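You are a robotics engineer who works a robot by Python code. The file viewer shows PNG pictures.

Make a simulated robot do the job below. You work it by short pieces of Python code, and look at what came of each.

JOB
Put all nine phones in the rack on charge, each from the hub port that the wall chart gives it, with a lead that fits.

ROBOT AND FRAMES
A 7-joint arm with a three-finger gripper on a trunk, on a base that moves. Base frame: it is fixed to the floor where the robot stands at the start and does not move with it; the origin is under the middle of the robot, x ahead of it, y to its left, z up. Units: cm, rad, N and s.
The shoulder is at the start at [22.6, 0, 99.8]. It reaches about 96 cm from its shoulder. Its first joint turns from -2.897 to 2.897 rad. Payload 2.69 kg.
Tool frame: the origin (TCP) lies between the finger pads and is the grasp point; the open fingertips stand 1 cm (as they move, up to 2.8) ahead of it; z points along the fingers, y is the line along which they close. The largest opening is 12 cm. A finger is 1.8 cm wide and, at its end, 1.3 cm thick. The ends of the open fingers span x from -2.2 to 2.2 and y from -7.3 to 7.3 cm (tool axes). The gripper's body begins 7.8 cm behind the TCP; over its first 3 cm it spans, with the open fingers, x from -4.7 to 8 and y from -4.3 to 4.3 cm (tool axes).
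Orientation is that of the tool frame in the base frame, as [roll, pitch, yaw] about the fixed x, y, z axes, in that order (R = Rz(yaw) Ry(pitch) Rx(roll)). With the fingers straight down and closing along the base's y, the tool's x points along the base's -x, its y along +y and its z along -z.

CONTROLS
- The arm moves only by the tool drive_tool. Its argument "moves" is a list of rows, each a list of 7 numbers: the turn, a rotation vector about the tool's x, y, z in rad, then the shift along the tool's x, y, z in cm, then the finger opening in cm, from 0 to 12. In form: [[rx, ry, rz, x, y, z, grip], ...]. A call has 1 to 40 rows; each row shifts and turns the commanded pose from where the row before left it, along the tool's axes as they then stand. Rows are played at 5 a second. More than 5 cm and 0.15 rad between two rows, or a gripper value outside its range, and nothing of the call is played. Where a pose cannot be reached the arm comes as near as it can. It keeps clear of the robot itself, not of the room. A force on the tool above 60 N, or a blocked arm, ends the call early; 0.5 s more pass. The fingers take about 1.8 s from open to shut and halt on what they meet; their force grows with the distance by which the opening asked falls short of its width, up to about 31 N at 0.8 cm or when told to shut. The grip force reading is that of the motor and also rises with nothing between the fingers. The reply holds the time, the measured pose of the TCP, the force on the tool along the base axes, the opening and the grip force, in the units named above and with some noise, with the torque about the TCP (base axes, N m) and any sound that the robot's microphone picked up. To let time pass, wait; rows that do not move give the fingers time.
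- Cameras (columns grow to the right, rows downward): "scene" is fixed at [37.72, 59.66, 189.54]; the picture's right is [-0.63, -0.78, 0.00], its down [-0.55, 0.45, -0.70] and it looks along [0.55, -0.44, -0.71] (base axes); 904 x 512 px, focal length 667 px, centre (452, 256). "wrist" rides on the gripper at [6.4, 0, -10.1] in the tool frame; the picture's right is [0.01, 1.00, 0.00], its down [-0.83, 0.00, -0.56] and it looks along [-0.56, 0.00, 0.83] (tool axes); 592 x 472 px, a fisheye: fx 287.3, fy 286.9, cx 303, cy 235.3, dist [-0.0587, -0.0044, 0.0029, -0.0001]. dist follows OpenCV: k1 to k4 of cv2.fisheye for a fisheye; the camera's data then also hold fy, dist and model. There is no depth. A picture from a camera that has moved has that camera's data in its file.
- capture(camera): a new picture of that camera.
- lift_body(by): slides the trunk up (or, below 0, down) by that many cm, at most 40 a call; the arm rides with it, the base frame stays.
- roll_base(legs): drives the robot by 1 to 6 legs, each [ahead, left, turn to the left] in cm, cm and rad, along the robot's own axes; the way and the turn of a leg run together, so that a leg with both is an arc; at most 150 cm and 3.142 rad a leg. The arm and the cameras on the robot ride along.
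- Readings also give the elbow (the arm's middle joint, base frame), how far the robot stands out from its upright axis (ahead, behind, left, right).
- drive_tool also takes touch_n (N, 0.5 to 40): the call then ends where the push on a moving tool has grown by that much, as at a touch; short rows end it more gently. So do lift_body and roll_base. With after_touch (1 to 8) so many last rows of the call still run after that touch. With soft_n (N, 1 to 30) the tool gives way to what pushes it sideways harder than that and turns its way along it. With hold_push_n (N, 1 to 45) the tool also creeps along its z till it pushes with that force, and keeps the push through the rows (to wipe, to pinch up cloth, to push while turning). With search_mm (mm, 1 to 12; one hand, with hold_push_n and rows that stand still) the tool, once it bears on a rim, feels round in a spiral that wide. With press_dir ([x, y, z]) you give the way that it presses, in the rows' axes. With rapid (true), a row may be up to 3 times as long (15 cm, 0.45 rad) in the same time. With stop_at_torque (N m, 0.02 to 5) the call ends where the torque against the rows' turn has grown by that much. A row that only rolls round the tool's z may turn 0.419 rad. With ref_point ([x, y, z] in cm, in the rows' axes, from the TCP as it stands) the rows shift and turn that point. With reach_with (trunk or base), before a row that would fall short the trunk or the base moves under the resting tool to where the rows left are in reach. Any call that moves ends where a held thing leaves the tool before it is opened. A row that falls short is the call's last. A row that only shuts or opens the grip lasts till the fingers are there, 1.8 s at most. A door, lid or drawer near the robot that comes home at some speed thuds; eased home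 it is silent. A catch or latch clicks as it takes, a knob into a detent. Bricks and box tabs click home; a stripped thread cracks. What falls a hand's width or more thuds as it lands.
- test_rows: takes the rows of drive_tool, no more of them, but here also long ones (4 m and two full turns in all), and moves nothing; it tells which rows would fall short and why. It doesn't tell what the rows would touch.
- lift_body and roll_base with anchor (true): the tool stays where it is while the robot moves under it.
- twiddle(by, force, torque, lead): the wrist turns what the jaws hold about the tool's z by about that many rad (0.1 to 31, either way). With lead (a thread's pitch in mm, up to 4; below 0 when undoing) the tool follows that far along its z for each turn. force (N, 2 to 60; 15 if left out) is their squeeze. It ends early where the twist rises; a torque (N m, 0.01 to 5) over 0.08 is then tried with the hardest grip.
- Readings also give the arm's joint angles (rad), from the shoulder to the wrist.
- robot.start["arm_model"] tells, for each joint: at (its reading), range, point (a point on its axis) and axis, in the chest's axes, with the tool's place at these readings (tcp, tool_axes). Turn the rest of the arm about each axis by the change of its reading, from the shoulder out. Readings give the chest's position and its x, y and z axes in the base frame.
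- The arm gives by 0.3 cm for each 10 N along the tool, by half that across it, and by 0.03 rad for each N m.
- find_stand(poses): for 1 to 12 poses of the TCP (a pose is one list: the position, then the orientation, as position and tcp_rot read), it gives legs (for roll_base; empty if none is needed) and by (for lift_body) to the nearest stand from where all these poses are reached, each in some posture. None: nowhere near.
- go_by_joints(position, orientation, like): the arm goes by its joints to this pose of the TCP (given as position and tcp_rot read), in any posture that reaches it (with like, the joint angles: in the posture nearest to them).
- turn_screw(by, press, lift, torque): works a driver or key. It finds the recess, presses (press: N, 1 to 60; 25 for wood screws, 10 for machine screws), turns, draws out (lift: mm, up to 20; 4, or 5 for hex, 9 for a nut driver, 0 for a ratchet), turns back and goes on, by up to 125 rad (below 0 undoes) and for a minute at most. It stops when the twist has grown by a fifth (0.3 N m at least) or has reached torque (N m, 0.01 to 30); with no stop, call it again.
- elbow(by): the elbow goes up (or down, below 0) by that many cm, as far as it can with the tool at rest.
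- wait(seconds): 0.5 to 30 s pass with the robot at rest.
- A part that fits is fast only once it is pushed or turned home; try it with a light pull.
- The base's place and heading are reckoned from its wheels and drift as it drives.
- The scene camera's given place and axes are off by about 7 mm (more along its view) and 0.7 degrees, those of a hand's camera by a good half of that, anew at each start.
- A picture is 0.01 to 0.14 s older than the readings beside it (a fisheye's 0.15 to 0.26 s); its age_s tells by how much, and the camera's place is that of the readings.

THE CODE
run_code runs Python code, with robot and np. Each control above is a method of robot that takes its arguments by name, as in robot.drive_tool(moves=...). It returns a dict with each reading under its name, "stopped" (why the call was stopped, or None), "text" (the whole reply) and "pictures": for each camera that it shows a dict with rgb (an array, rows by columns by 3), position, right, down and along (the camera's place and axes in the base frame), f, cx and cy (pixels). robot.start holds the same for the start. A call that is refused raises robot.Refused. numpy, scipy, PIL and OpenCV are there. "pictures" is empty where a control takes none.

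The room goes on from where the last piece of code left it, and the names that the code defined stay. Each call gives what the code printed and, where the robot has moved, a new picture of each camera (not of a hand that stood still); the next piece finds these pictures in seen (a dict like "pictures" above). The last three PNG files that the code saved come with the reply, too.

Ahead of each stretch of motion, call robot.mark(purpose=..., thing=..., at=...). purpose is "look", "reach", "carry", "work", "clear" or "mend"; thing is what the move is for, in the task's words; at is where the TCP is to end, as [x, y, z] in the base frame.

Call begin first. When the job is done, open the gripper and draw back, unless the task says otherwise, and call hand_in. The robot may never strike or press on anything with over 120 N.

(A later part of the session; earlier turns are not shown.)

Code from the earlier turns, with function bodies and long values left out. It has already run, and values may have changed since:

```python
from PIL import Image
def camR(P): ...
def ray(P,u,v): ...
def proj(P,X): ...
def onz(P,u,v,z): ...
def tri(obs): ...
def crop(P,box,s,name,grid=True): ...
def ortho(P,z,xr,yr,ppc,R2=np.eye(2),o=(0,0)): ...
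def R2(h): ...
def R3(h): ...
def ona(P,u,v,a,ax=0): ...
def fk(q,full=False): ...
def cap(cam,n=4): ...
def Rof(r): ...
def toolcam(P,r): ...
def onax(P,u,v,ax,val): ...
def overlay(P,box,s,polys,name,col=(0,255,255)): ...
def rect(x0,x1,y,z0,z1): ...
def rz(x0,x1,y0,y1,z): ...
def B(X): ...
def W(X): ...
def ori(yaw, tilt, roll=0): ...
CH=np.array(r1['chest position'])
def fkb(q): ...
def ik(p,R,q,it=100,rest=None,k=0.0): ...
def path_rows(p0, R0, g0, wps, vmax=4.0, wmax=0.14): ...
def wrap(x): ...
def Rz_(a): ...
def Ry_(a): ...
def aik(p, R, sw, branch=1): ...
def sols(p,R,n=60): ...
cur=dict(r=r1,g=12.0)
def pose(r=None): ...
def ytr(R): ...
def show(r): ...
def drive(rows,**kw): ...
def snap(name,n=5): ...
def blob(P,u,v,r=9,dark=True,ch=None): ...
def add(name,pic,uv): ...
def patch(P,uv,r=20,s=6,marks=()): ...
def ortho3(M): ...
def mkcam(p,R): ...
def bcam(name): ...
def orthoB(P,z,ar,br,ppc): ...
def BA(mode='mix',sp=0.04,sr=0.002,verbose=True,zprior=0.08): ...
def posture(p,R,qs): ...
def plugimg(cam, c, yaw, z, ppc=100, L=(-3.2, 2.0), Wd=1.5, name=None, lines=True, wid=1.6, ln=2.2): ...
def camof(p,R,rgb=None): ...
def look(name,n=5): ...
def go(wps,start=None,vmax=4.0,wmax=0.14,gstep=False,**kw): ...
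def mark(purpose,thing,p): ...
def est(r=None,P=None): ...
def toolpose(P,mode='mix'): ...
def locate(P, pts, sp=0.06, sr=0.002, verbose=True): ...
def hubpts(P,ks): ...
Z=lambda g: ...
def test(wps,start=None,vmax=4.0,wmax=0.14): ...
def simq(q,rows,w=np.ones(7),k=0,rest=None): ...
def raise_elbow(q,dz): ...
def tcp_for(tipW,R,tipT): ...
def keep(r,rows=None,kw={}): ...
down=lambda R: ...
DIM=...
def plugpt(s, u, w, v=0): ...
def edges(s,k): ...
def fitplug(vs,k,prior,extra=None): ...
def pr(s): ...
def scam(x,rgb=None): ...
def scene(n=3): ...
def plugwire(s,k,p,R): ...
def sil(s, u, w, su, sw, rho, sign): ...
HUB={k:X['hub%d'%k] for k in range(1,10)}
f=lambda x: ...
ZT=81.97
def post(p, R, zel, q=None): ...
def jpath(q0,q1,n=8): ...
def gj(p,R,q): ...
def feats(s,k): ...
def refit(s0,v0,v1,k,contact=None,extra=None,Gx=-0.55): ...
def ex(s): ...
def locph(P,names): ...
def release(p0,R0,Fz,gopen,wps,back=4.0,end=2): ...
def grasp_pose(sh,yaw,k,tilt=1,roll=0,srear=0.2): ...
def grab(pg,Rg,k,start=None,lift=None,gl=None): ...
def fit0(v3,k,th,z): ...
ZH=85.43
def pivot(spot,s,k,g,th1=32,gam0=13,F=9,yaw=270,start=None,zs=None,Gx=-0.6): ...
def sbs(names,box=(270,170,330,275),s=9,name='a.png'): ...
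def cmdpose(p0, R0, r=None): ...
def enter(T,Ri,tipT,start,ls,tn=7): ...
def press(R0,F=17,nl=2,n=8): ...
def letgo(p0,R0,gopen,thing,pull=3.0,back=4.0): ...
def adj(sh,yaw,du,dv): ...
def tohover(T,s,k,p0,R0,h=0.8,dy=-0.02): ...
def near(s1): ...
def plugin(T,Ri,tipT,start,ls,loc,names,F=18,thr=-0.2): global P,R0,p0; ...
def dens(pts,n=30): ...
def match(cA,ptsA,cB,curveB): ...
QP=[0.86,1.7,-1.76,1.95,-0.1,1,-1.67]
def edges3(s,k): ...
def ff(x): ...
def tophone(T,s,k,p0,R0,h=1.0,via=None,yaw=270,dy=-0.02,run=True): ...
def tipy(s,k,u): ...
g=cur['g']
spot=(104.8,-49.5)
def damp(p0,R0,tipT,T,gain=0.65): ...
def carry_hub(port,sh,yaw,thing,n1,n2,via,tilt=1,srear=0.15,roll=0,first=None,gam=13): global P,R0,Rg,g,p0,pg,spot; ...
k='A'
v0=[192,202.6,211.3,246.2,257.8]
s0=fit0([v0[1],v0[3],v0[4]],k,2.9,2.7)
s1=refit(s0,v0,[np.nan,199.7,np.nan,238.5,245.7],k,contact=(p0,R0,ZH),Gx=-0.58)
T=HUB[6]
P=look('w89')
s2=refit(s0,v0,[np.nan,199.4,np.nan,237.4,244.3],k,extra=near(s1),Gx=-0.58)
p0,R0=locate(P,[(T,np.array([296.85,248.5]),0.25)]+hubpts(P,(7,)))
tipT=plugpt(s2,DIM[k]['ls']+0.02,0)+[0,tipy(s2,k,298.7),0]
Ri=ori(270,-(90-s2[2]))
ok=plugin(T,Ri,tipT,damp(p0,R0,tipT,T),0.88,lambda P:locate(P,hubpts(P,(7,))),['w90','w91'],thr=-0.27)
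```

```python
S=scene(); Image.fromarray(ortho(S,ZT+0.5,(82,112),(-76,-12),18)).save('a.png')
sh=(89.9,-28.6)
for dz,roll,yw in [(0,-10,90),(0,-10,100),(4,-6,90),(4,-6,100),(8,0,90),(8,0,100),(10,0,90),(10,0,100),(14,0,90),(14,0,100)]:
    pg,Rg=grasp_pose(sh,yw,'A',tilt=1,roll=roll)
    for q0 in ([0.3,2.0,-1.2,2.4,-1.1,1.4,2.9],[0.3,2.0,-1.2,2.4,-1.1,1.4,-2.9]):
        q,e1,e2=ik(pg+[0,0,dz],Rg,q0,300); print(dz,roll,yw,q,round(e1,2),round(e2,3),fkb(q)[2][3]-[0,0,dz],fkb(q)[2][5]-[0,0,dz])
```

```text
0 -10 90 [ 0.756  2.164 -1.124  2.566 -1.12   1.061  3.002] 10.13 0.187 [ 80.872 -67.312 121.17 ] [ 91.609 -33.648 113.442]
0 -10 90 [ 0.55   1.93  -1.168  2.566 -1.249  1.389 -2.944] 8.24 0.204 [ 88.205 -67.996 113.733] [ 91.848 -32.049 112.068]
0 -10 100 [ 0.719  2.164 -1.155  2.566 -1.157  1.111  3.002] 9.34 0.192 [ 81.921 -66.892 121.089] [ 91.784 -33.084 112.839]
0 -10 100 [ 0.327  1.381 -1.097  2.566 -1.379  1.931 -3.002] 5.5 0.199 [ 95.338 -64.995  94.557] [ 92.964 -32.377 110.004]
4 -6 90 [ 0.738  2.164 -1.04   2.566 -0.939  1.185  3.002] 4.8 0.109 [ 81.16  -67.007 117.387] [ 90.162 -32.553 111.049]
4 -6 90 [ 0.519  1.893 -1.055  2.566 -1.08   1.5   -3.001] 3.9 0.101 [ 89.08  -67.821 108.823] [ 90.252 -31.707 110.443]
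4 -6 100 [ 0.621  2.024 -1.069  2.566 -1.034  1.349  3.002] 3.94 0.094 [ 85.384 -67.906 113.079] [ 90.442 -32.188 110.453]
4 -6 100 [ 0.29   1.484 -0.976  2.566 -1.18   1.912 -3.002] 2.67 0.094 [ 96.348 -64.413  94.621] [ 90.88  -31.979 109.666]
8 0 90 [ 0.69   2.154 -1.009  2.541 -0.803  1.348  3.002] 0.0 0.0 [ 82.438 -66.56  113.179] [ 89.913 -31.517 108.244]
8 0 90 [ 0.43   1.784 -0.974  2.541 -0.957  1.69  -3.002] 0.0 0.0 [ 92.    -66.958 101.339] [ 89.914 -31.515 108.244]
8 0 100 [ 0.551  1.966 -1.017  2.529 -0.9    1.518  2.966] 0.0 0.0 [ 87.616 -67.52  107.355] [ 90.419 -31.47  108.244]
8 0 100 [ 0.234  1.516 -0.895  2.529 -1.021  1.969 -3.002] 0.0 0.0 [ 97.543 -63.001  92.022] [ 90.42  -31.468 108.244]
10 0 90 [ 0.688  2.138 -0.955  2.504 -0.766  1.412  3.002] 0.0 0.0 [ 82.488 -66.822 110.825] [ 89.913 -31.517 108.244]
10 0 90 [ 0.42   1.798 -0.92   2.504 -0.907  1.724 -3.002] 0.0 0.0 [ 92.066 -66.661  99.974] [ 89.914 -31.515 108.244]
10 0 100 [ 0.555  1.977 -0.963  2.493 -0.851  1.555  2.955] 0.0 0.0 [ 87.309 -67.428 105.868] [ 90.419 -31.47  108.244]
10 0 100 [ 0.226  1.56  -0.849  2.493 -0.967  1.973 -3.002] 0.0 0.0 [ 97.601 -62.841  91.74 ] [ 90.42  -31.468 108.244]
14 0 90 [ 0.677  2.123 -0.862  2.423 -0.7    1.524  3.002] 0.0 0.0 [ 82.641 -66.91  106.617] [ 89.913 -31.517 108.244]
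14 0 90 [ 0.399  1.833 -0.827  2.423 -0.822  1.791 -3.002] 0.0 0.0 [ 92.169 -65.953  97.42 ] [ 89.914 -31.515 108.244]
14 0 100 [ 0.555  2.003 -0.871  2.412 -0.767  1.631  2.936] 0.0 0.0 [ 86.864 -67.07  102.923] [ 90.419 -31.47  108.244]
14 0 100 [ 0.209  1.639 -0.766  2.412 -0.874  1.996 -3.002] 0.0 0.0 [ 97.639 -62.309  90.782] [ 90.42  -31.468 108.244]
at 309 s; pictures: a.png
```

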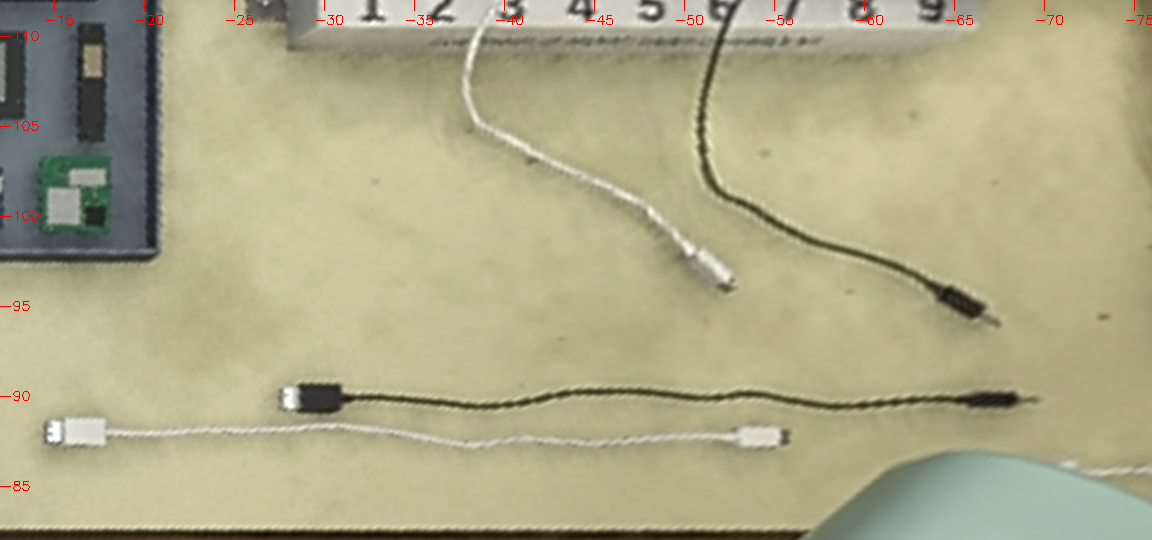

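```python
k='A'; yaw=83; pg,Rg=grasp_pose(sh,90,k,tilt=1); Rg=ori(yaw,1); pg=np.array([89.9,-28.6,0])-2.4*np.array([np.cos(np.radians(87)),1,0])+[0,0,pg[2]]; print(pg)
p8=pg+[0,0,11]
QN=[0.43,1.85,-0.974,2.5,-0.957,1.69,-2.9]
q8=ik(p8,Rg,QN,200)[0]; print(q8,fkb(q8)[2][3]); qg=ik(pg+[0,0,8],Rg,q8,200); print(qg,fkb(qg[0])[2][3]-[0,0,8])
end=p0+[0,0,0.2]-4*R0[:,2]+[0,0,0.5]
for wps in ([(np.array([107,-57,98.]),ori(280,-45),2.8)],[(np.array([107,-57,98.]),ori(280,-45),2.8),(np.array([98,-47,99.]),ori(330,-10),2.8)]):
    q=cur['r']['joint angles']
    for p_,R_ in path_rows(p0,R0,2,[(end,R0,2)]+wps)[1]: q=ik(p_,R_,q)[0]
    print(q); jpath(q,q8)
wps=[(np.array([107,-57,98.]),ori(280,-45),2.8),(np.array([99,-48,99.]),ori(325,-12),2.8),(np.array([93,-37,98.]),ori(30,0),2.8),(p8,Rg,2.8)]
rows=test([(end,R0,2.8)]+wps,start=(p0,R0))
```

```text
[ 89.774 -31.     84.708]
[ 0.441  1.843 -0.9    2.488 -0.872  1.704 -2.903] [ 91.189 -66.737 111.586]
(array([ 0.445,  1.813, -0.978,  2.544, -0.947,  1.661, -2.892]), np.float64(1.2032937260719768e-07), np.float64(1.8267231225859925e-09)) [ 91.43  -67.062 102.344]
[ 1.021  2.105 -1.69   1.636 -0.264  1.572 -1.765]
    [107. -57.  98.] [-80. -45.   0.] wrist [110. -73. 115.] elb [ 74. -72. 118.]
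    [105.748 -50.793  97.802] [-61. -43.   7.] wrist [112. -66. 115.] elb [ 76. -72. 117.]
    [103.707 -45.525  97.662] [-40. -38.  12.] wrist [112. -58. 116.] elb [ 78. -71. 116.]
    [101.193 -41.243  97.505] [-20. -32.  17.] wrist [111. -51. 117.] elb [ 81. -71. 116.]
    [ 98.496 -37.9    97.281] [  2. -25.  19.] wrist [108. -45. 118.] elb [ 83. -70. 115.]
    [ 95.862 -35.377  96.972] [ 24. -16.  18.] wrist [104. -39. 119.] elb [ 85. -70. 114.]
    [ 93.47  -33.509  96.585] [45. -8. 15.] wrist [100. -36. 119.] elb [ 87. -69. 113.]
    [ 91.427 -32.11   96.149] [65. -2.  8.] wrist [ 95. -33. 119.] elb [ 89. -68. 112.]
    [ 89.774 -31.     95.708] [83.  1. -0.] wrist [ 90. -31. 119.] elb [ 91. -67. 112.]
[ 1.078  2.164 -1.161  2.156 -0.701  1.6   -1.935]
    [ 98. -47.  99.] [-30. -10.   0.] wrist [102. -49. 122.] elb [ 72. -70. 121.]
    [ 97.421 -44.35   98.561] [-16.  -9.   1.] wrist [101. -46. 122.] elb [ 74. -70. 120.]
    [ 96.653 -41.889  98.139] [-1. -8.  2.] wrist [100. -43. 121.] elb [ 77. -70. 119.]
    [ 95.729 -39.622  97.73 ] [13. -7.  3.] wrist [ 99. -40. 121.] elb [ 79. -70. 118.]
    [ 94.682 -37.546  97.326] [27. -5.  4.] wrist [ 97. -38. 121.] elb [ 82. -70. 117.]
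    [ 93.54  -35.657  96.926] [41. -3.  3.] wrist [ 96. -36. 120.] elb [ 84. -70. 115.]
    [ 92.328 -33.945  96.524] [55. -2.  3.] wrist [ 94. -34. 120.] elb [ 86. -69. 114.]
    [ 91.068 -32.397  96.119] [69. -0.  2.] wrist [ 92. -33. 120.] elb [ 89. -68. 113.]
    [ 89.774 -31.     95.708] [83.  1. -0.] wrist [ 90. -31. 119.] elb [ 91. -67. 112.]
29 rows; own ik [ 0.487  1.9   -0.911  2.488 -0.853  1.65  -2.949] [ 89.593 -67.12  113.455] | every row is in reach
at 309 s; pictures: scene, wrist
```

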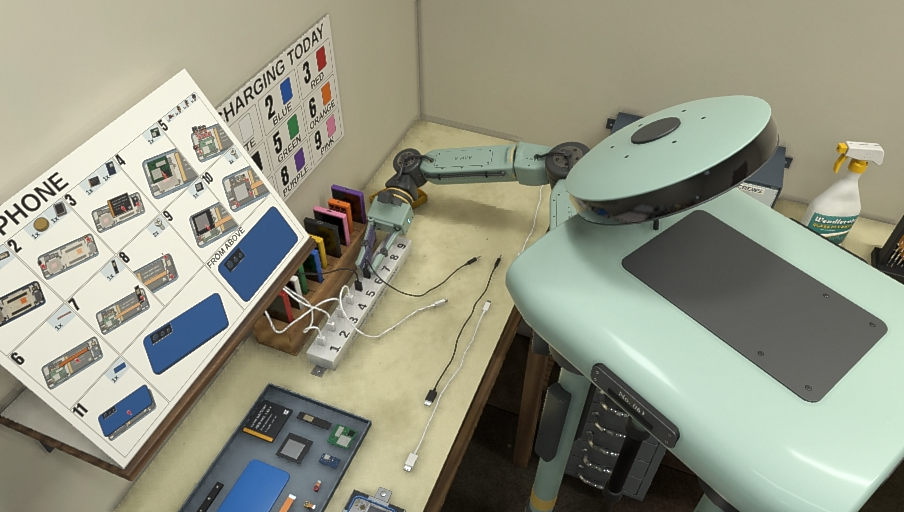

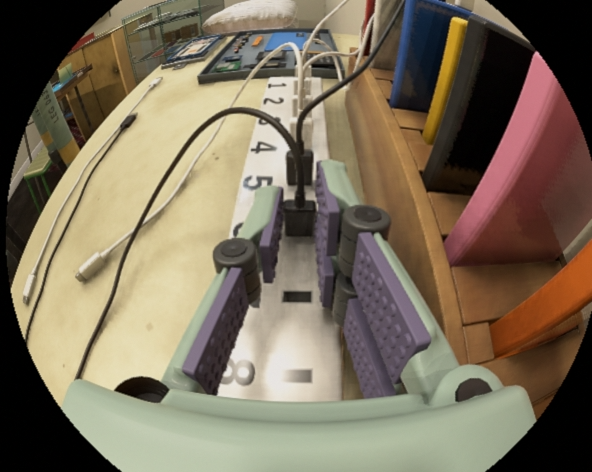

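```python
mark('work','black lead in port 6: light pull',p0)
end,Re=letgo(p0,R0,2.6,'black lead in port 6',pull=5)
mark('reach','black lead for port 7',pg+[0,0,3])
rows,_=path_rows(end,Re,2.6,[(np.array([107,-58,98.5]),ori(280,-45),2.8)])
drive(rows); gj(p8,Rg,q8)
r=keep(robot.lift_body(by=-8)); print(r['text'])
P=look('w92'); plugimg(P['cam'],sh,90,ZT+0.75,name='a.png'); print(P['pose'][0],CH)
```

```text
t 310.4 p [113.126 -52.089  88.49 ] ytr [-90.185 -68.698   0.012] F [ 1.617  1.843 -4.7  ] T [-0.025 -0.146 -0.02 ] open 1.61 30.7 
  q [0.909, 1.754, -1.826, 1.6, -0.152, 1.354, -1.765] elbow [ 77.883 -74.902 105.54 ] stop None
  >> mean force: [-0.1, 1.2, -3.32]
  >> joints allow a turn about the tool's z of: [5.236, -1.92]
pull -4.7
t 312.3 p [113.28  -55.899  90.5  ] ytr [-90.066 -68.698   0.033] F [-0.397  0.11   0.4  ] T [ 0.017 -0.01   0.03 ] open 2.6 0.1 
  q [0.918, 1.761, -1.799, 1.501, -0.148, 1.466, -1.758] elbow [ 77.645 -75.365 106.09 ] stop None
  >> joints allow a turn about the tool's z of: [5.236, -1.92]
t 313.6 p [106.771 -57.777  98.73 ] ytr [-80.332 -43.946  -0.024] F [-0.484  0.159  1.1  ] T [ 0.005  0.009 -0.05 ] open 2.69 0.1 
  q [1.04, 1.937, -1.504, 1.628, -0.435, 1.649, -1.592] elbow [ 73.692 -74.208 112.91 ] stop None
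  >> joints allow a turn about the tool's z of: [4.712, -1.745]
t 315.7 p [ 89.727 -30.98   95.72 ] ytr [83.231  1.089 -0.206] F [-0.235 -0.212 -0.2  ] T [-0.005 -0.009 -0.02 ] open 2.69 0.1 
  q [0.408, 1.806, -0.894, 2.496, -0.887, 1.735, -2.869] elbow [ 92.271 -66.429 110.49 ] stop None
t 317.3 p [ 89.739 -31.021  87.8  ] ytr [82.949  0.974  0.034] F [-0.212  0.235 -0.6  ] T [ 0.009 -0.005  0.01 ] open 2.69 0.1 
  q [0.41, 1.803, -0.897, 2.494, -0.888, 1.735, -2.868] elbow [ 92.187 -66.76  102.46 ] stop None
time: 317.3
position: [93.38, 17.19, 87.8]
tcp_rot: [3.141, 0.017, -1.179]
wrist_force: [-0.3, 0.1, -0.6]
torque: [0.01, 0.0, 0.01]
opening: 2.69
grip_force: 0.1
joint angles: [0.41, 1.803, -0.897, 2.494, -0.888, 1.735, -2.868]
elbow: [113.11, -12.71, 102.46]
trunk travel left (down, up): [-49.6, 11.7]
robot x, y, heading: [57.89, -0.99, 0.005]
stands out: [63.2, 30.6, 30.6, 30.6]
chest position: [70.26, -1.26, 92.03]
chest axes: [[1.0, 0.0051, 0.0001], [-0.0051, 1.0, 0.0], [-0.0001, 0.0, 1.0]]
[ 89.715 -30.994  87.748] [70.17 -1.36 99.77]
at 317 s; pictures: scene, wrist, a.png
```

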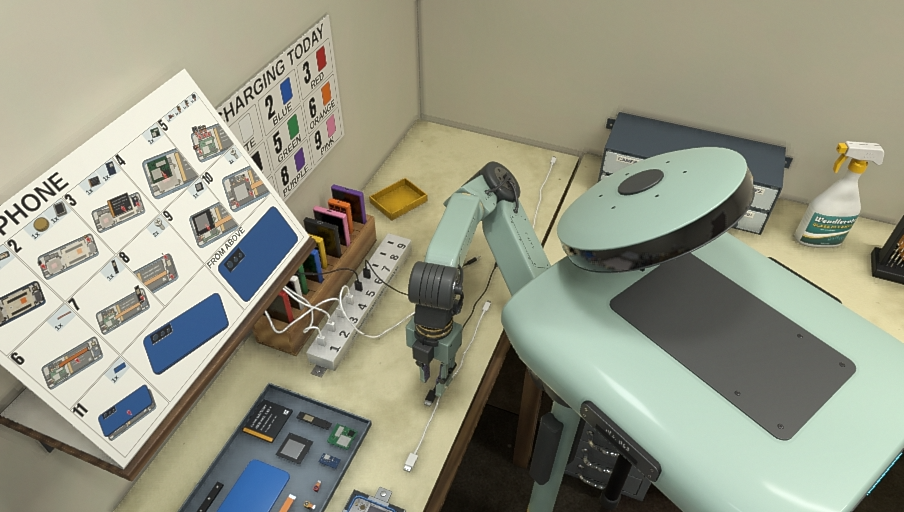

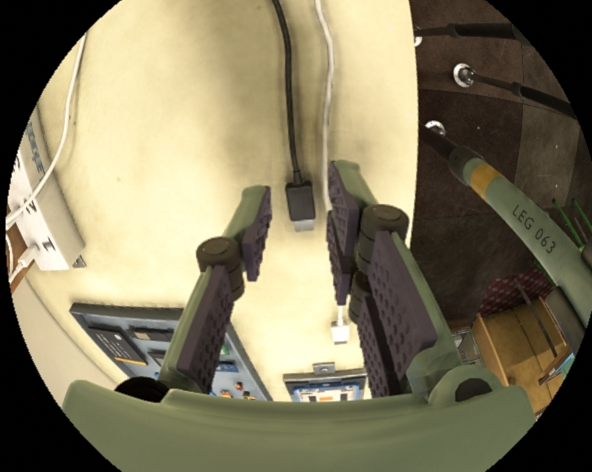

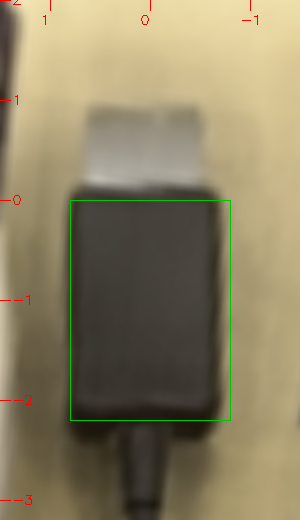

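```python
shp=adj(sh,90,0.13,0.05); yaw=87
pg,Rg=grasp_pose(shp+[0.22,0],yaw,k,tilt=1,srear=0.15); pg[2]+=0.15; pg[0]+=0.06; print(pg)
p0,R0=P['pose']; rows,_=path_rows(p0,R0,2.7,[(pg,Rg,2.7,1)]); t=robot.test_rows(moves=rows)['text']; print(t)
if 'every row' in t:
    cur['g']=2.7
    mark('reach','black lead for port 7',pg)
    grab(pg,Rg,k,start=P['pose']); g=cur['g']
    P=look('w93'); p0,R0=P['pose']; print(p0); sbs(['w93'],(255,140,355,290),6)
```

```text
[ 90.002 -30.912  84.858]
every row is in reach
t 319.6 p [ 89.837 -30.847  85.1  ] ytr [86.853  0.974  0.492] F [-6.753 -1.579 12.9  ] T [-0.117  0.342 -0.04 ] open 1.62 9.9 
  q [0.396, 1.749, -0.969, 2.538, -0.962, 1.723, -2.916] elbow [ 93.061 -66.393 100.35 ] stop None
  >> mean force: [-3.68, -3.04, 11.95]
  >> joints allow a turn about the tool's z of: [6.109, -0.175]
[ 89.795 -30.854  84.998]
at 320 s; pictures: scene, wrist, a.png
```

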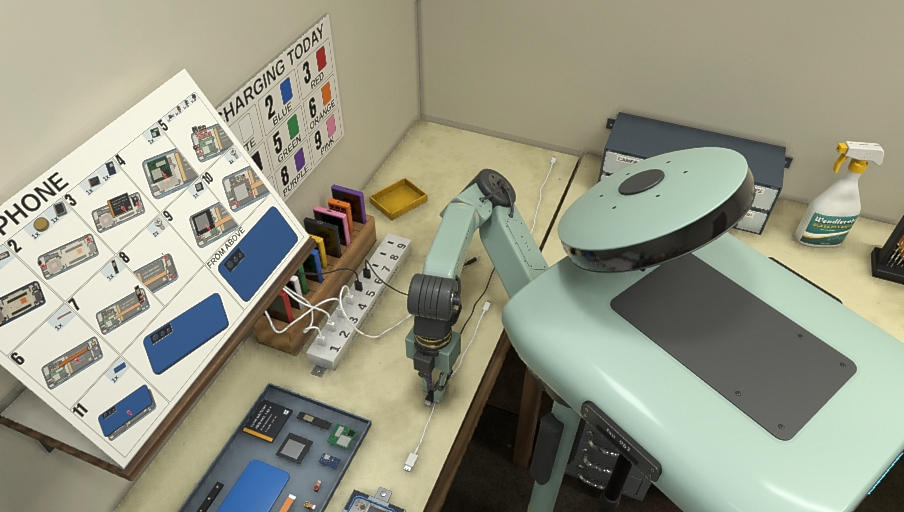

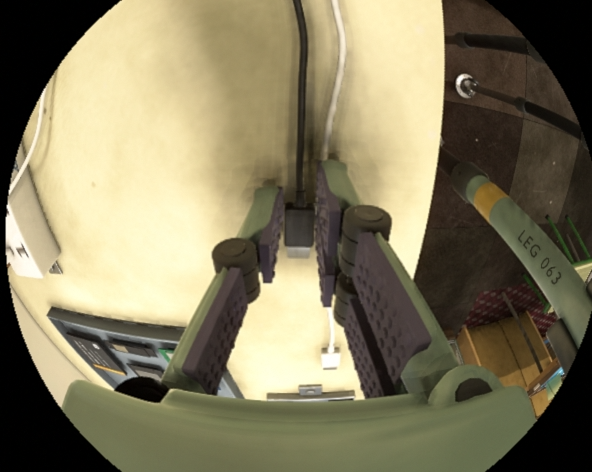

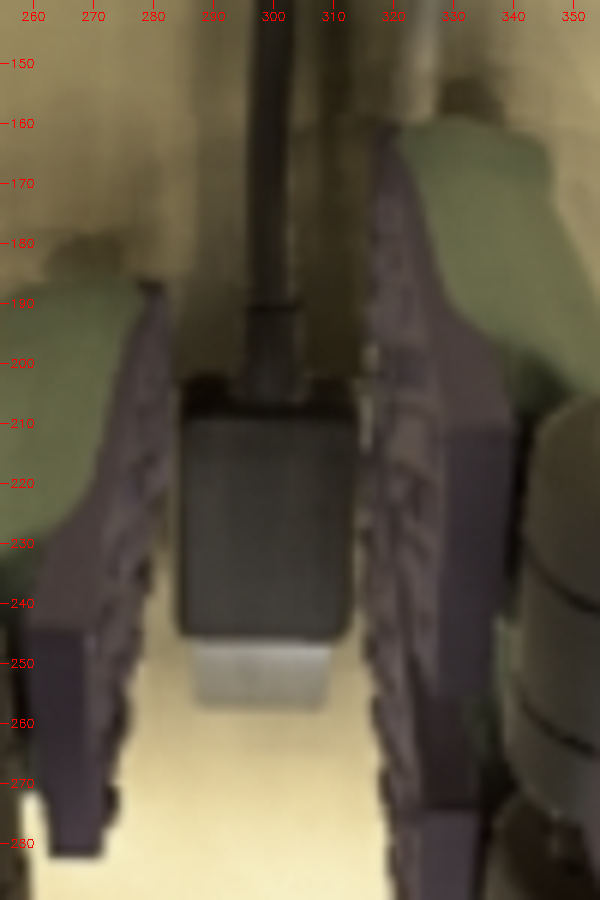

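```python
spot=(111.3,HUB[7][1]); Rq=ori(270,-77); tipT=plugpt([-2.35,2.66,1],0.9,0)
pq=tcp_for(np.array([*spot,ZH+3]),Rq,tipT); qq=post(pq,Rq,108,QP)
mark('carry','black lead to hub port 7',pq)
r=keep(robot.lift_body(by=8)); print(r['chest position'])
P=look('w94'); p0,R0=P['pose']; print(p0); sbs(['w93','w94'])
wps=[(np.array([92,-35,99.]),ori(50,0),g),(np.array([98,-46,102.]),ori(340,-8),g),(np.array([104,-54,102.]),ori(290,-30),g)]
rows=test(wps,start=(p0,R0)); q=cur['r']['joint angles']
for i,(p_,R_) in enumerate(path_rows(p0,R0,g,wps)[1]):
    q=ik(p_,R_,q)[0]
    if i%3==0: print(q,fkb(q)[2][3])
jpath(q,qq)
```

```text
t 321.1 p [ 90.095 -31.062  92.68 ] ytr [86.842  1.261 -0.091] F [ 0.481  0.647 -0.3  ] T [-0.011 -0.04  -0.02 ] open 1.62 9.7 
  q [0.405, 1.752, -0.97, 2.545, -0.974, 1.714, -2.922] elbow [ 92.977 -66.644 108.46 ] stop None
[70.28, -1.37, 100.0]
[ 89.996 -30.975  92.631]
21 rows; own ik [ 1.047  2.044 -1.348  1.765 -0.534  1.693 -1.57 ] [ 73.001 -72.258 116.865] | every row is in reach
[ 0.448  1.78  -0.941  2.517 -0.936  1.723 -2.846] [ 91.473 -67.422 109.296]
[ 0.574  1.87  -0.874  2.43  -0.841  1.745 -2.619] [ 87.32  -69.151 112.552]
[ 0.712  1.928 -0.888  2.346 -0.799  1.761 -2.416] [ 82.958 -70.642 114.458]
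[ 0.84   1.979 -0.947  2.257 -0.779  1.765 -2.22 ] [ 78.991 -71.42  115.968]
[ 0.944  2.041 -1.019  2.155 -0.756  1.759 -2.022] [ 75.771 -71.301 117.738]
[ 1.001  2.06  -1.14   2.013 -0.694  1.744 -1.857] [ 74.179 -71.454 117.991]
[ 1.031  2.051 -1.27   1.859 -0.601  1.719 -1.692] [ 73.427 -71.939 117.346]
    [104. -54. 102.] [-70. -30.   0.] wrist [108. -65. 122.] elb [ 73. -72. 117.]
    [104.588 -53.75  100.871] [-71. -37.   1.] wrist [109. -67. 120.] elb [ 74. -73. 116.]
    [105.286 -53.592  99.793] [-72. -44.   1.] wrist [110. -69. 117.] elb [ 74. -73. 115.]
    [106.093 -53.548  98.725] [-74. -50.   1.] wrist [111. -71. 114.] elb [ 75. -74. 114.]
    [107.002 -53.634  97.629] [-77. -56.   2.] wrist [111. -73. 111.] elb [ 75. -74. 113.]
    [107.999 -53.862  96.464] [-79. -62.   2.] wrist [111. -74. 107.] elb [ 75. -74. 111.]
    [109.065 -54.238  95.192] [-83. -68.   2.] wrist [112. -76. 104.] elb [ 76. -75. 110.]
    [110.175 -54.762  93.78 ] [-86. -73.   1.] wrist [112. -77. 101.] elb [ 76. -75. 109.]
    [111.3   -55.432  92.198] [-90. -77.   0.] wrist [111. -78.  97.] elb [ 77. -75. 108.]
at 321 s; pictures: scene, wrist, a.png
```

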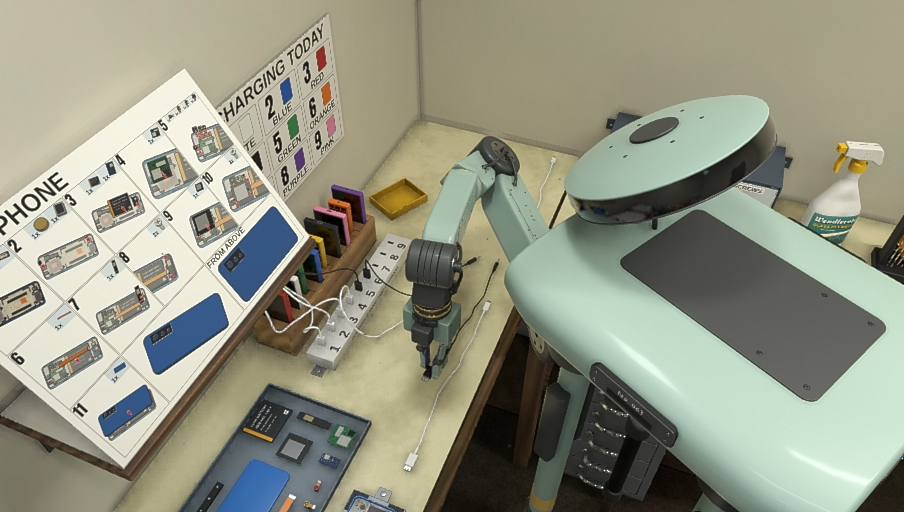

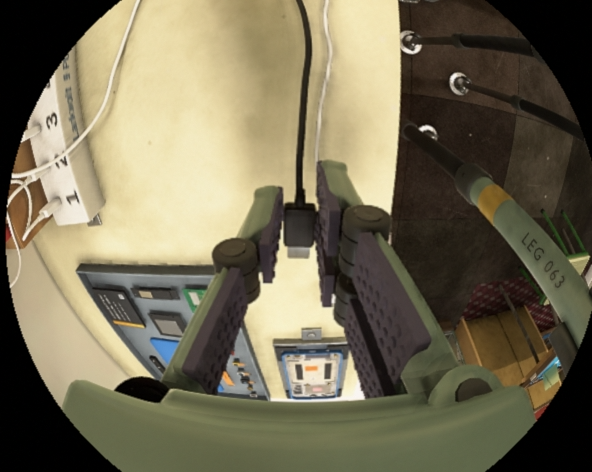

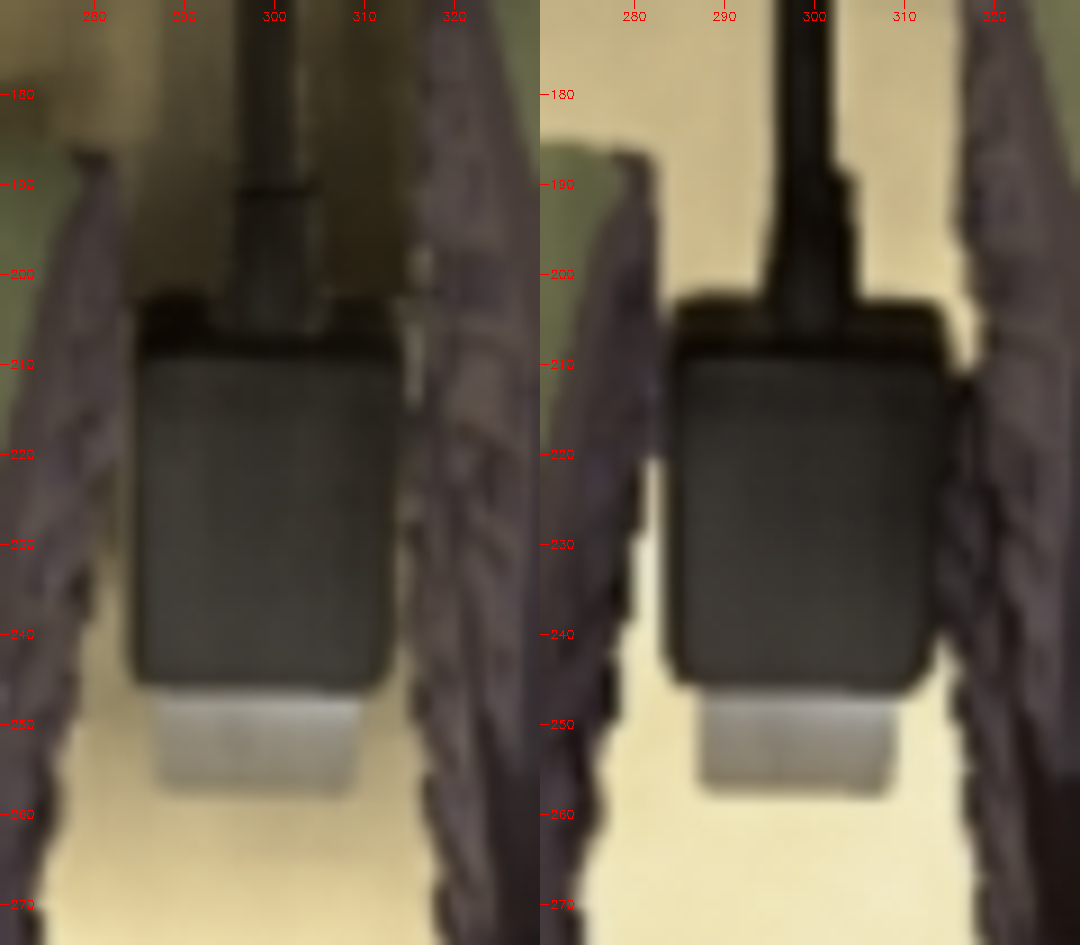

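```python
r=drive(rows)
if not r['stopped']: gj(pq,Rq,qq)
P=look('w95'); sbs(['w94','w95']); print(P['pose'][0])
```

```text
t 325.7 p [104.113 -53.723 101.89 ] ytr [-69.969 -29.565  -0.129] F [-0.197 -0.348  1.   ] T [-0.026  0.015  0.01 ] open 1.59 9.8 
  q [1.011, 1.937, -1.271, 1.772, -0.618, 1.749, -1.47] elbow [ 74.486 -73.658 113.76 ] stop None
  >> joints allow a turn about the tool's z of: [4.538, -1.745]
t 327.4 p [111.185 -55.46   92.15 ] ytr [-89.891 -76.834  -0.008] F [-0.655 -0.549  0.3  ] T [-0.055 -0.015  0.03 ] open 1.59 10.1 
  q [0.958, 1.752, -1.831, 1.539, -0.021, 1.496, -1.81] elbow [ 76.596 -75.736 105.82 ] stop None
[111.239 -55.363  92.091]
at 328 s; pictures: scene, wrist, a.png
```

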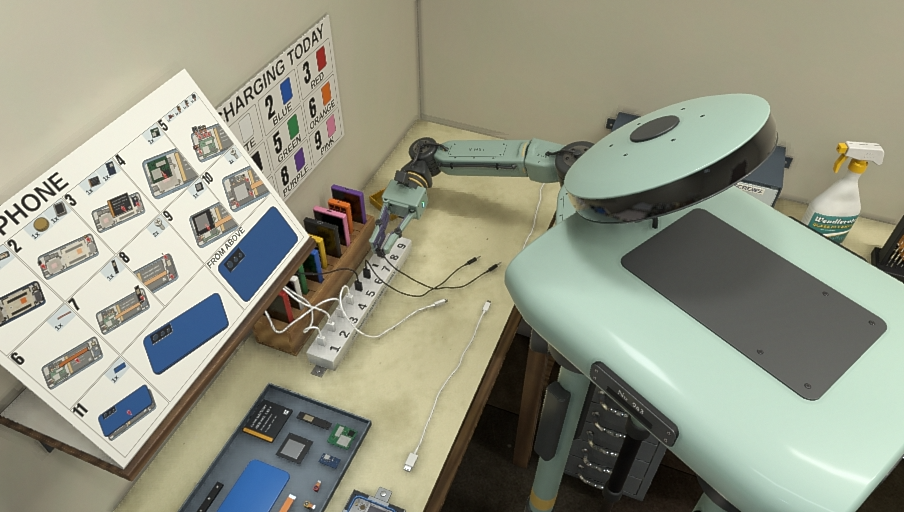

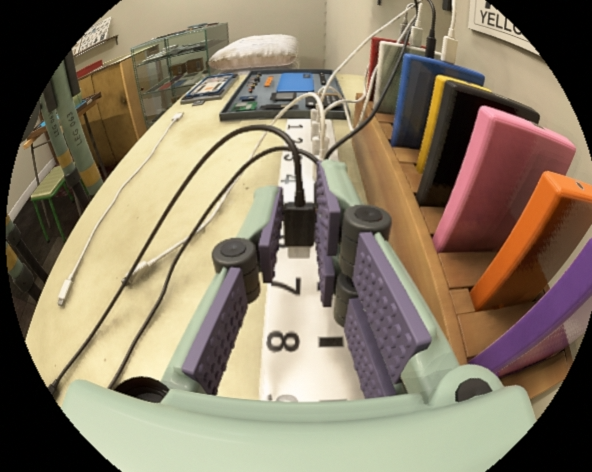

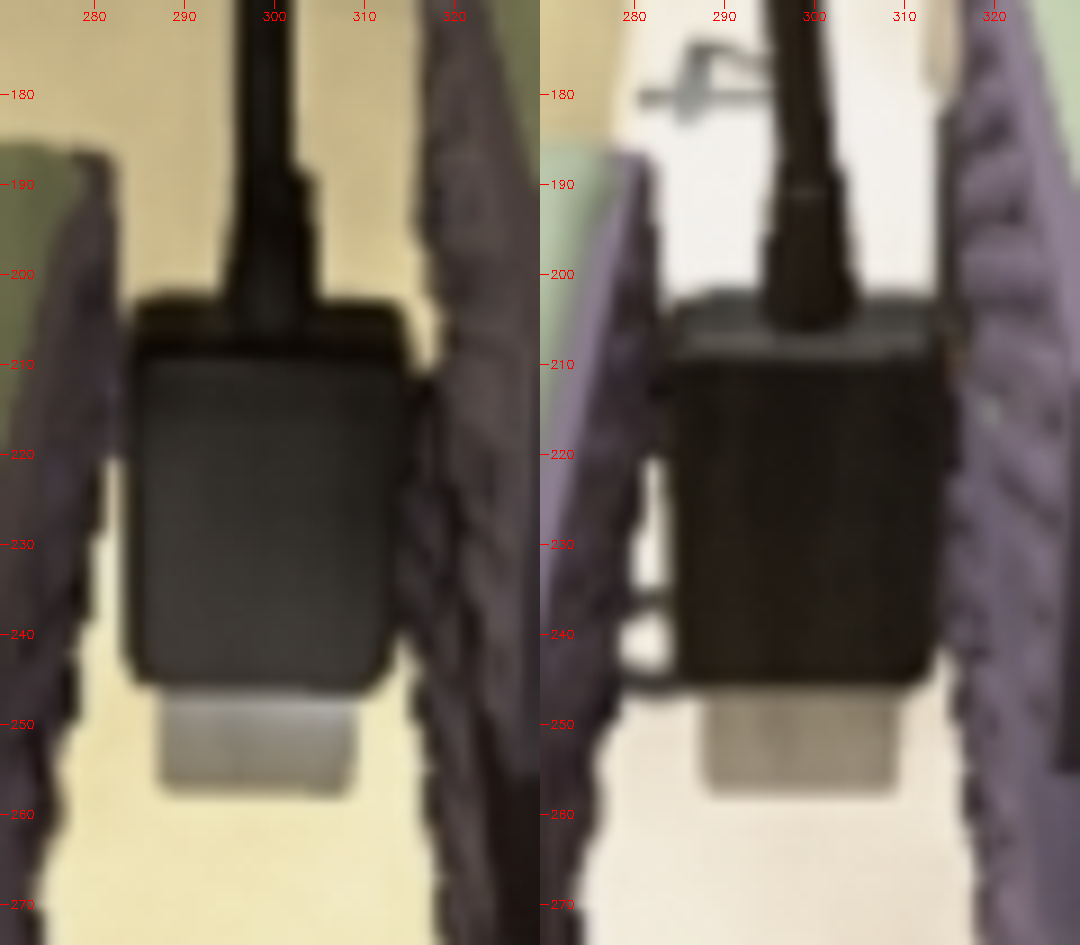

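```python
k='A'; v0=[191,201.8,209.8,246.0,257.9]; s0=fit0([v0[1],v0[3],v0[4]],k,1.0,2.68)
p0,R0=locate(P,hubpts(P,(8,)))
mark('work','black lead for port 7: stand the plug up in the grip',tcp_for(np.array([*spot,ZH]),ori(270,-67),plugpt(s0,0.9,0)))
r=pivot(spot,s0,k,g,th1=23,gam0=13,F=8,zs=ZH,Gx=-0.58,start=(p0,R0))
P=look('w96'); p0,R0=locate(P,hubpts(P,(9,))); sbs(['w95','w96'])
```

```text
plug0 [-2.384  2.679  0.995] [ 0.091 -0.118  0.015 -0.017 -0.008]
locate d [-0.009  0.035  0.013] [0.013 0.002 0.003] px [-0.01  -0.036] 
  pose [111.234 -55.33   92.104] [-89.864 -76.933  -0.025]
t 329.5 p [111.252 -55.463  89.62 ] ytr [-90.297 -77.12   -0.059] F [-0.125  0.186 -0.9  ] T [-0.022  0.001 -0.01 ] open 1.59 9.8 
  q [0.955, 1.719, -1.864, 1.536, -0.042, 1.48, -1.841] elbow [ 76.639 -75.864 104.5  ] stop None
  >> joints allow a turn about the tool's z of: [5.236, -1.92]
t 332.4 p [111.332 -55.911  89.44 ] ytr [-90.163 -67.781   0.121] F [-1.044  0.591  8.9  ] T [ 0.201 -0.01   0.01 ] open 1.59 10.2 
  q [0.955, 1.799, -1.857, 1.564, -0.127, 1.436, -1.817] elbow [ 76.146 -75.78  106.97 ] stop None
  >> mean force: [-1.35, 0.72, 9.56]
  >> joints allow a turn about the tool's z of: [5.236, -1.92]
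locate d [-0.091  0.008 -0.009] [ 0.005  0.02  -0.024] px [-0.06  -0.005] 
  pose [111.217 -55.844  89.44 ] [-90.162 -67.723   0.052]
at 332 s; pictures: scene, wrist, a.png
```

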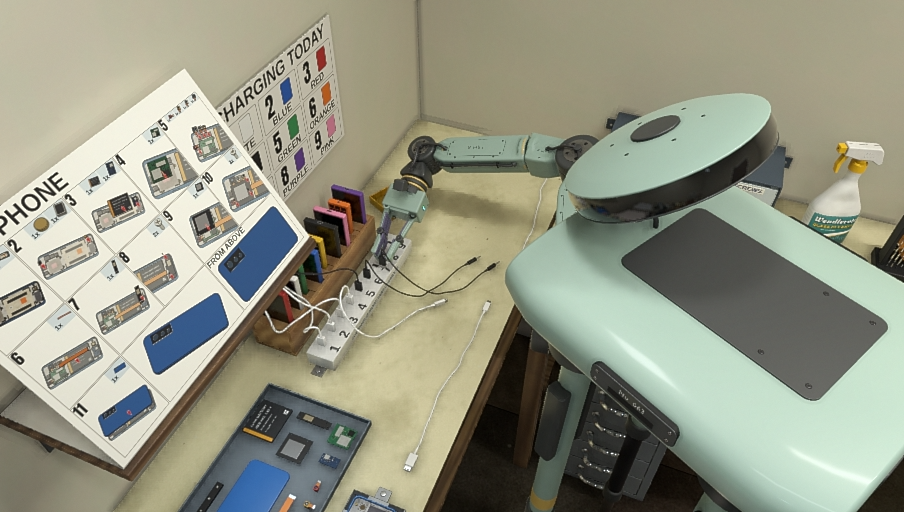

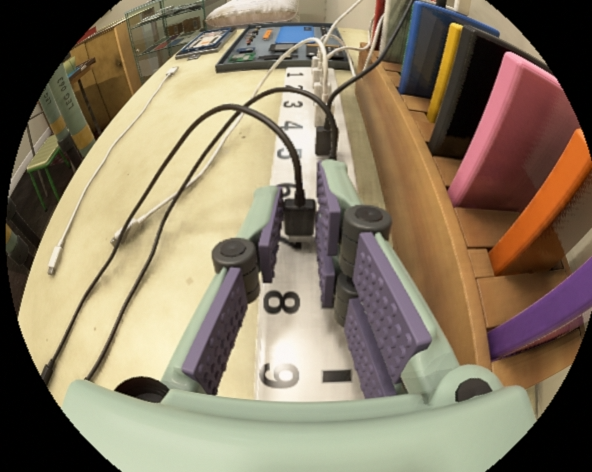

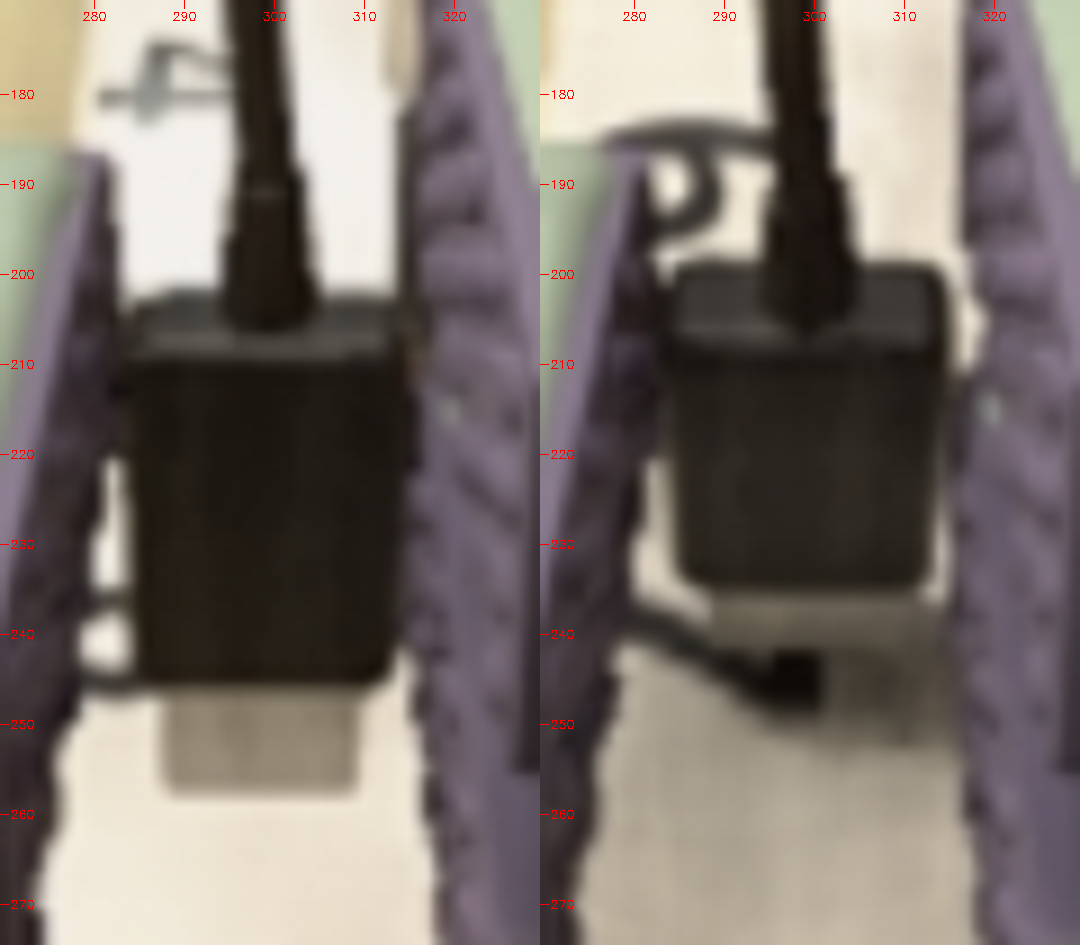

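```python
s1=refit(s0,v0,[np.nan,198.3,np.nan,235.2,241.5],k,contact=(p0,R0,ZH),Gx=-0.58)
T=HUB[7]
mark('carry','black lead to hub port 7',tcp_for(T,ori(270,-67),plugpt(s1,0.9,0)))
tipT,Ri=tohover(T,s1,k,p0,R0)
P=look('w97'); p0,R0=P['pose']; print(p0+R0@tipT-T, proj(P['cam'],T)); sbs(['w96','w97'],(270,180,330,285))
```

```text
plug [-2.019  3.347 24.224] res [ 0.142 -0.214  0.133  1.034 -0.208 -0.361] slip [ 0.207  0.    -0.042] corner above shoulder 0.11 off axis 0.69
t 333.8 p [113.287 -55.948  90.3  ] ytr [-90.029 -65.203  -0.11 ] F [-0.348  0.197 -0.9  ] T [-0.014 -0.004 -0.03 ] open 1.59 10.2 
  q [0.904, 1.819, -1.843, 1.51, -0.145, 1.445, -1.784] elbow [ 77.726 -75.261 108.01 ] stop None
  >> mean force: [0.73, 0.47, -0.03]
  >> joints allow a turn about the tool's z of: [5.061, -1.92]
[ 0.133 -0.1    0.728] [296.884 243.154]
at 334 s; pictures: scene, wrist, a.png
```

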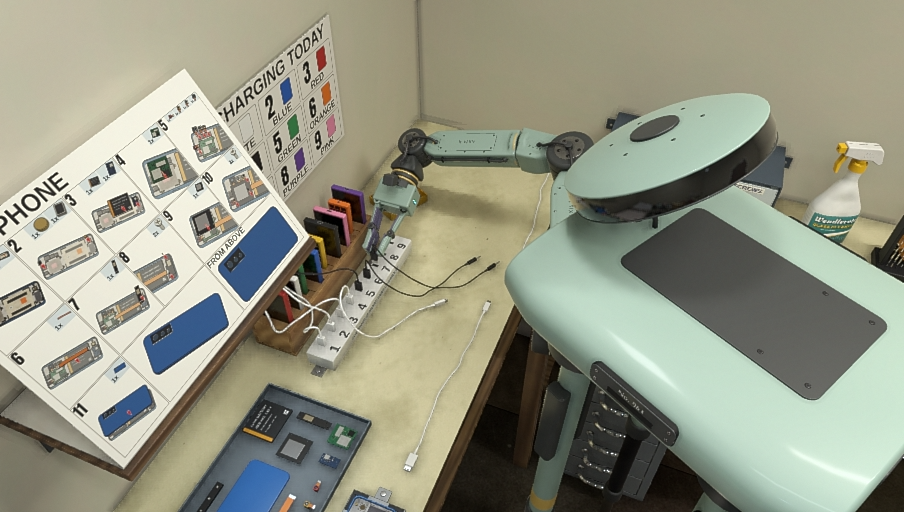

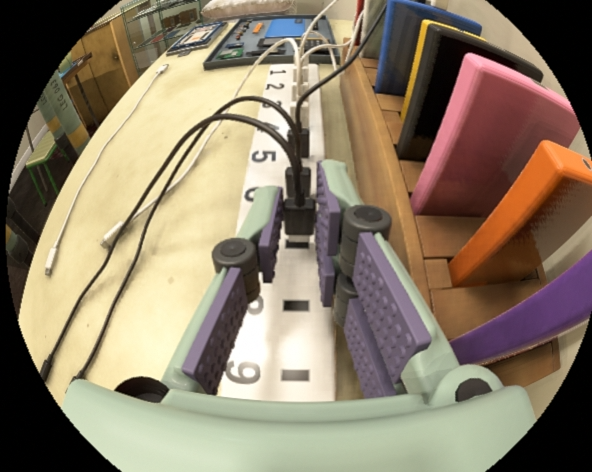

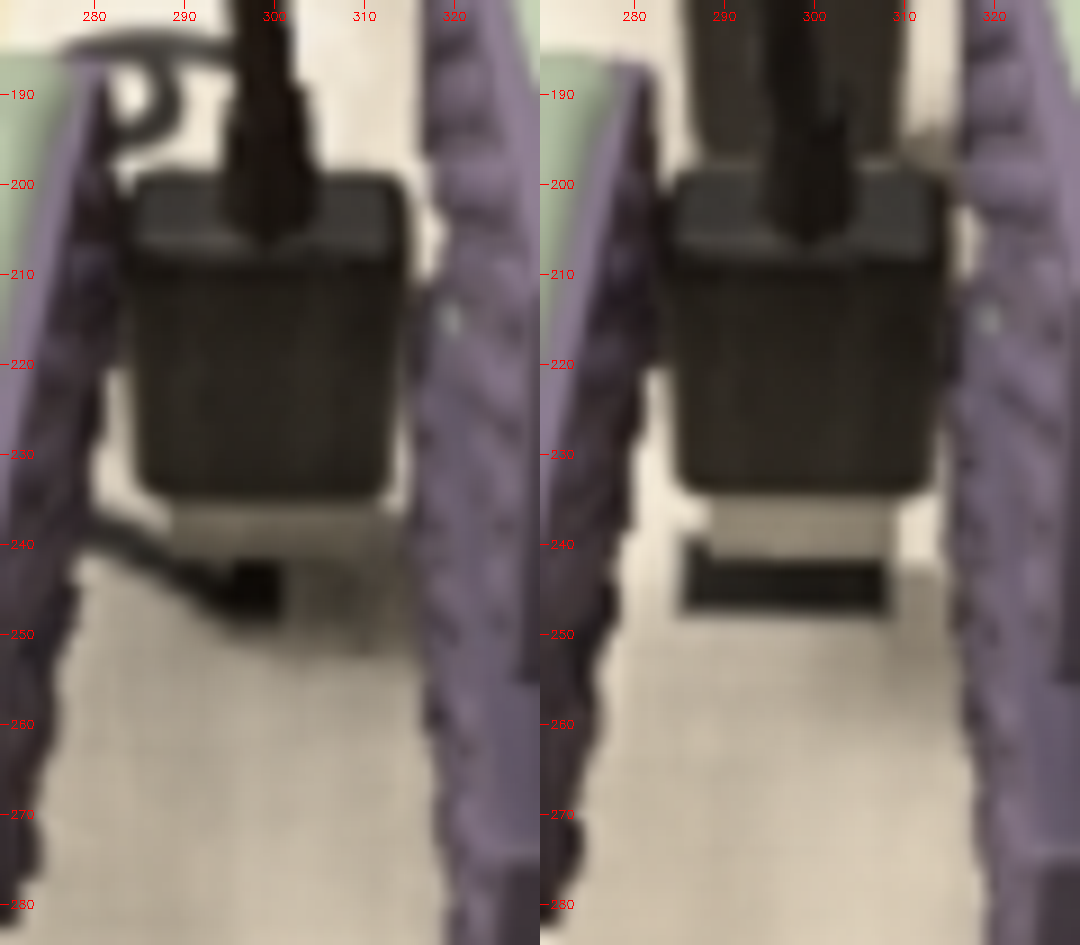

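```python
s2=refit(s0,v0,[np.nan,198.2,np.nan,234.7,241.5],k,extra=near(s1),Gx=-0.58)
p0,R0=locate(P,[(T,np.array([296.8,243.6]),0.25)]+hubpts(P,(8,9)))
tipT=plugpt(s2,DIM[k]['ls']+0.02,0)+[0,tipy(s2,k,298.6),0]; Ri=ori(270,-(90-s2[2])); print(p0+R0@tipT-T)
mark('work','black lead into hub port 7',tcp_for(T-[0,0,0.88],Ri,tipT))
ok=plugin(T,Ri,tipT,damp(p0,R0,tipT,T),0.88,lambda P:locate(P,hubpts(P,(8,9))),['w98','w99'],thr=-0.27); print(ok)
S=scene(); Image.fromarray(ortho(S,ZT+0.4,(84,112),(-76,-36),30)).save('b.png')
```

```text
plug [-2.017  3.364 24.111] res [-0.224  0.738 -0.456  1.05  -0.106  0.05   0.336] slip [ 0.21   0.    -0.021] corner above shoulder 0.12 off axis 0.71
locate d [ 0.014  0.044 -0.029] [ 0.015 -0.005 -0.009] px [-0.179 -0.015  0.5    0.146 -0.187 -0.168] 
  pose [113.24  -55.789  90.264] [-89.992 -65.155  -0.08 ]
[ 0.122 -0.04   0.694]
t 337.1 p [113.108 -55.859  89.15 ] ytr [-89.81  -65.833   0.155] F [0.954 0.265 0.8  ] T [ 0.022 -0.001  0.   ] open 1.59 10.1 
  q [0.904, 1.799, -1.859, 1.511, -0.147, 1.436, -1.806] elbow [ 78.011 -75.124 107.43 ] stop stopped in row 14: the force on the tool changed by as much as was asked; the commanded pose now lies on the row's line, as far along as the tool got
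  >> joints allow a turn about the tool's z of: [5.236, -1.745]
  >> stopped in row 14: the force on the tool changed by as much as was asked; the commanded pose now lies on the row's line, as far along as the tool got
locate d [-0.062 -0.017 -0.045] [-0.003  0.013 -0.19 ] px [ 1.045  0.144 -1.202 -0.115] 
  pose [113.05  -55.801  89.099] [-90.123 -65.833   0.175]
tip [-0.044 -0.003 -0.445]
t 340.2 p [113.029 -55.998  88.51 ] ytr [-89.948 -66.867   0.329] F [ 1.101 -2.116 20.5  ] T [ 0.246 -0.093  0.03 ] open 1.59 31.1 
  q [0.904, 1.775, -1.862, 1.504, -0.154, 1.438, -1.813] elbow [ 77.942 -75.246 106.37 ] stop None
  >> mean force: [0.85, -0.8, 14.32]
  >> joints allow a turn about the tool's z of: [5.236, -1.745]
  >> heard: snap
locate d [-0.06   0.104 -0.018] [ 0.013  0.01  -0.22 ] px [ 1.532  0.075 -1.537 -0.134] 
  pose [112.995 -55.811  88.418] [-90.218 -66.812   0.29 ]
tip [-0.088  0.057 -1.088]
True
at 340 s; pictures: scene, wrist, a.png, b.png
```

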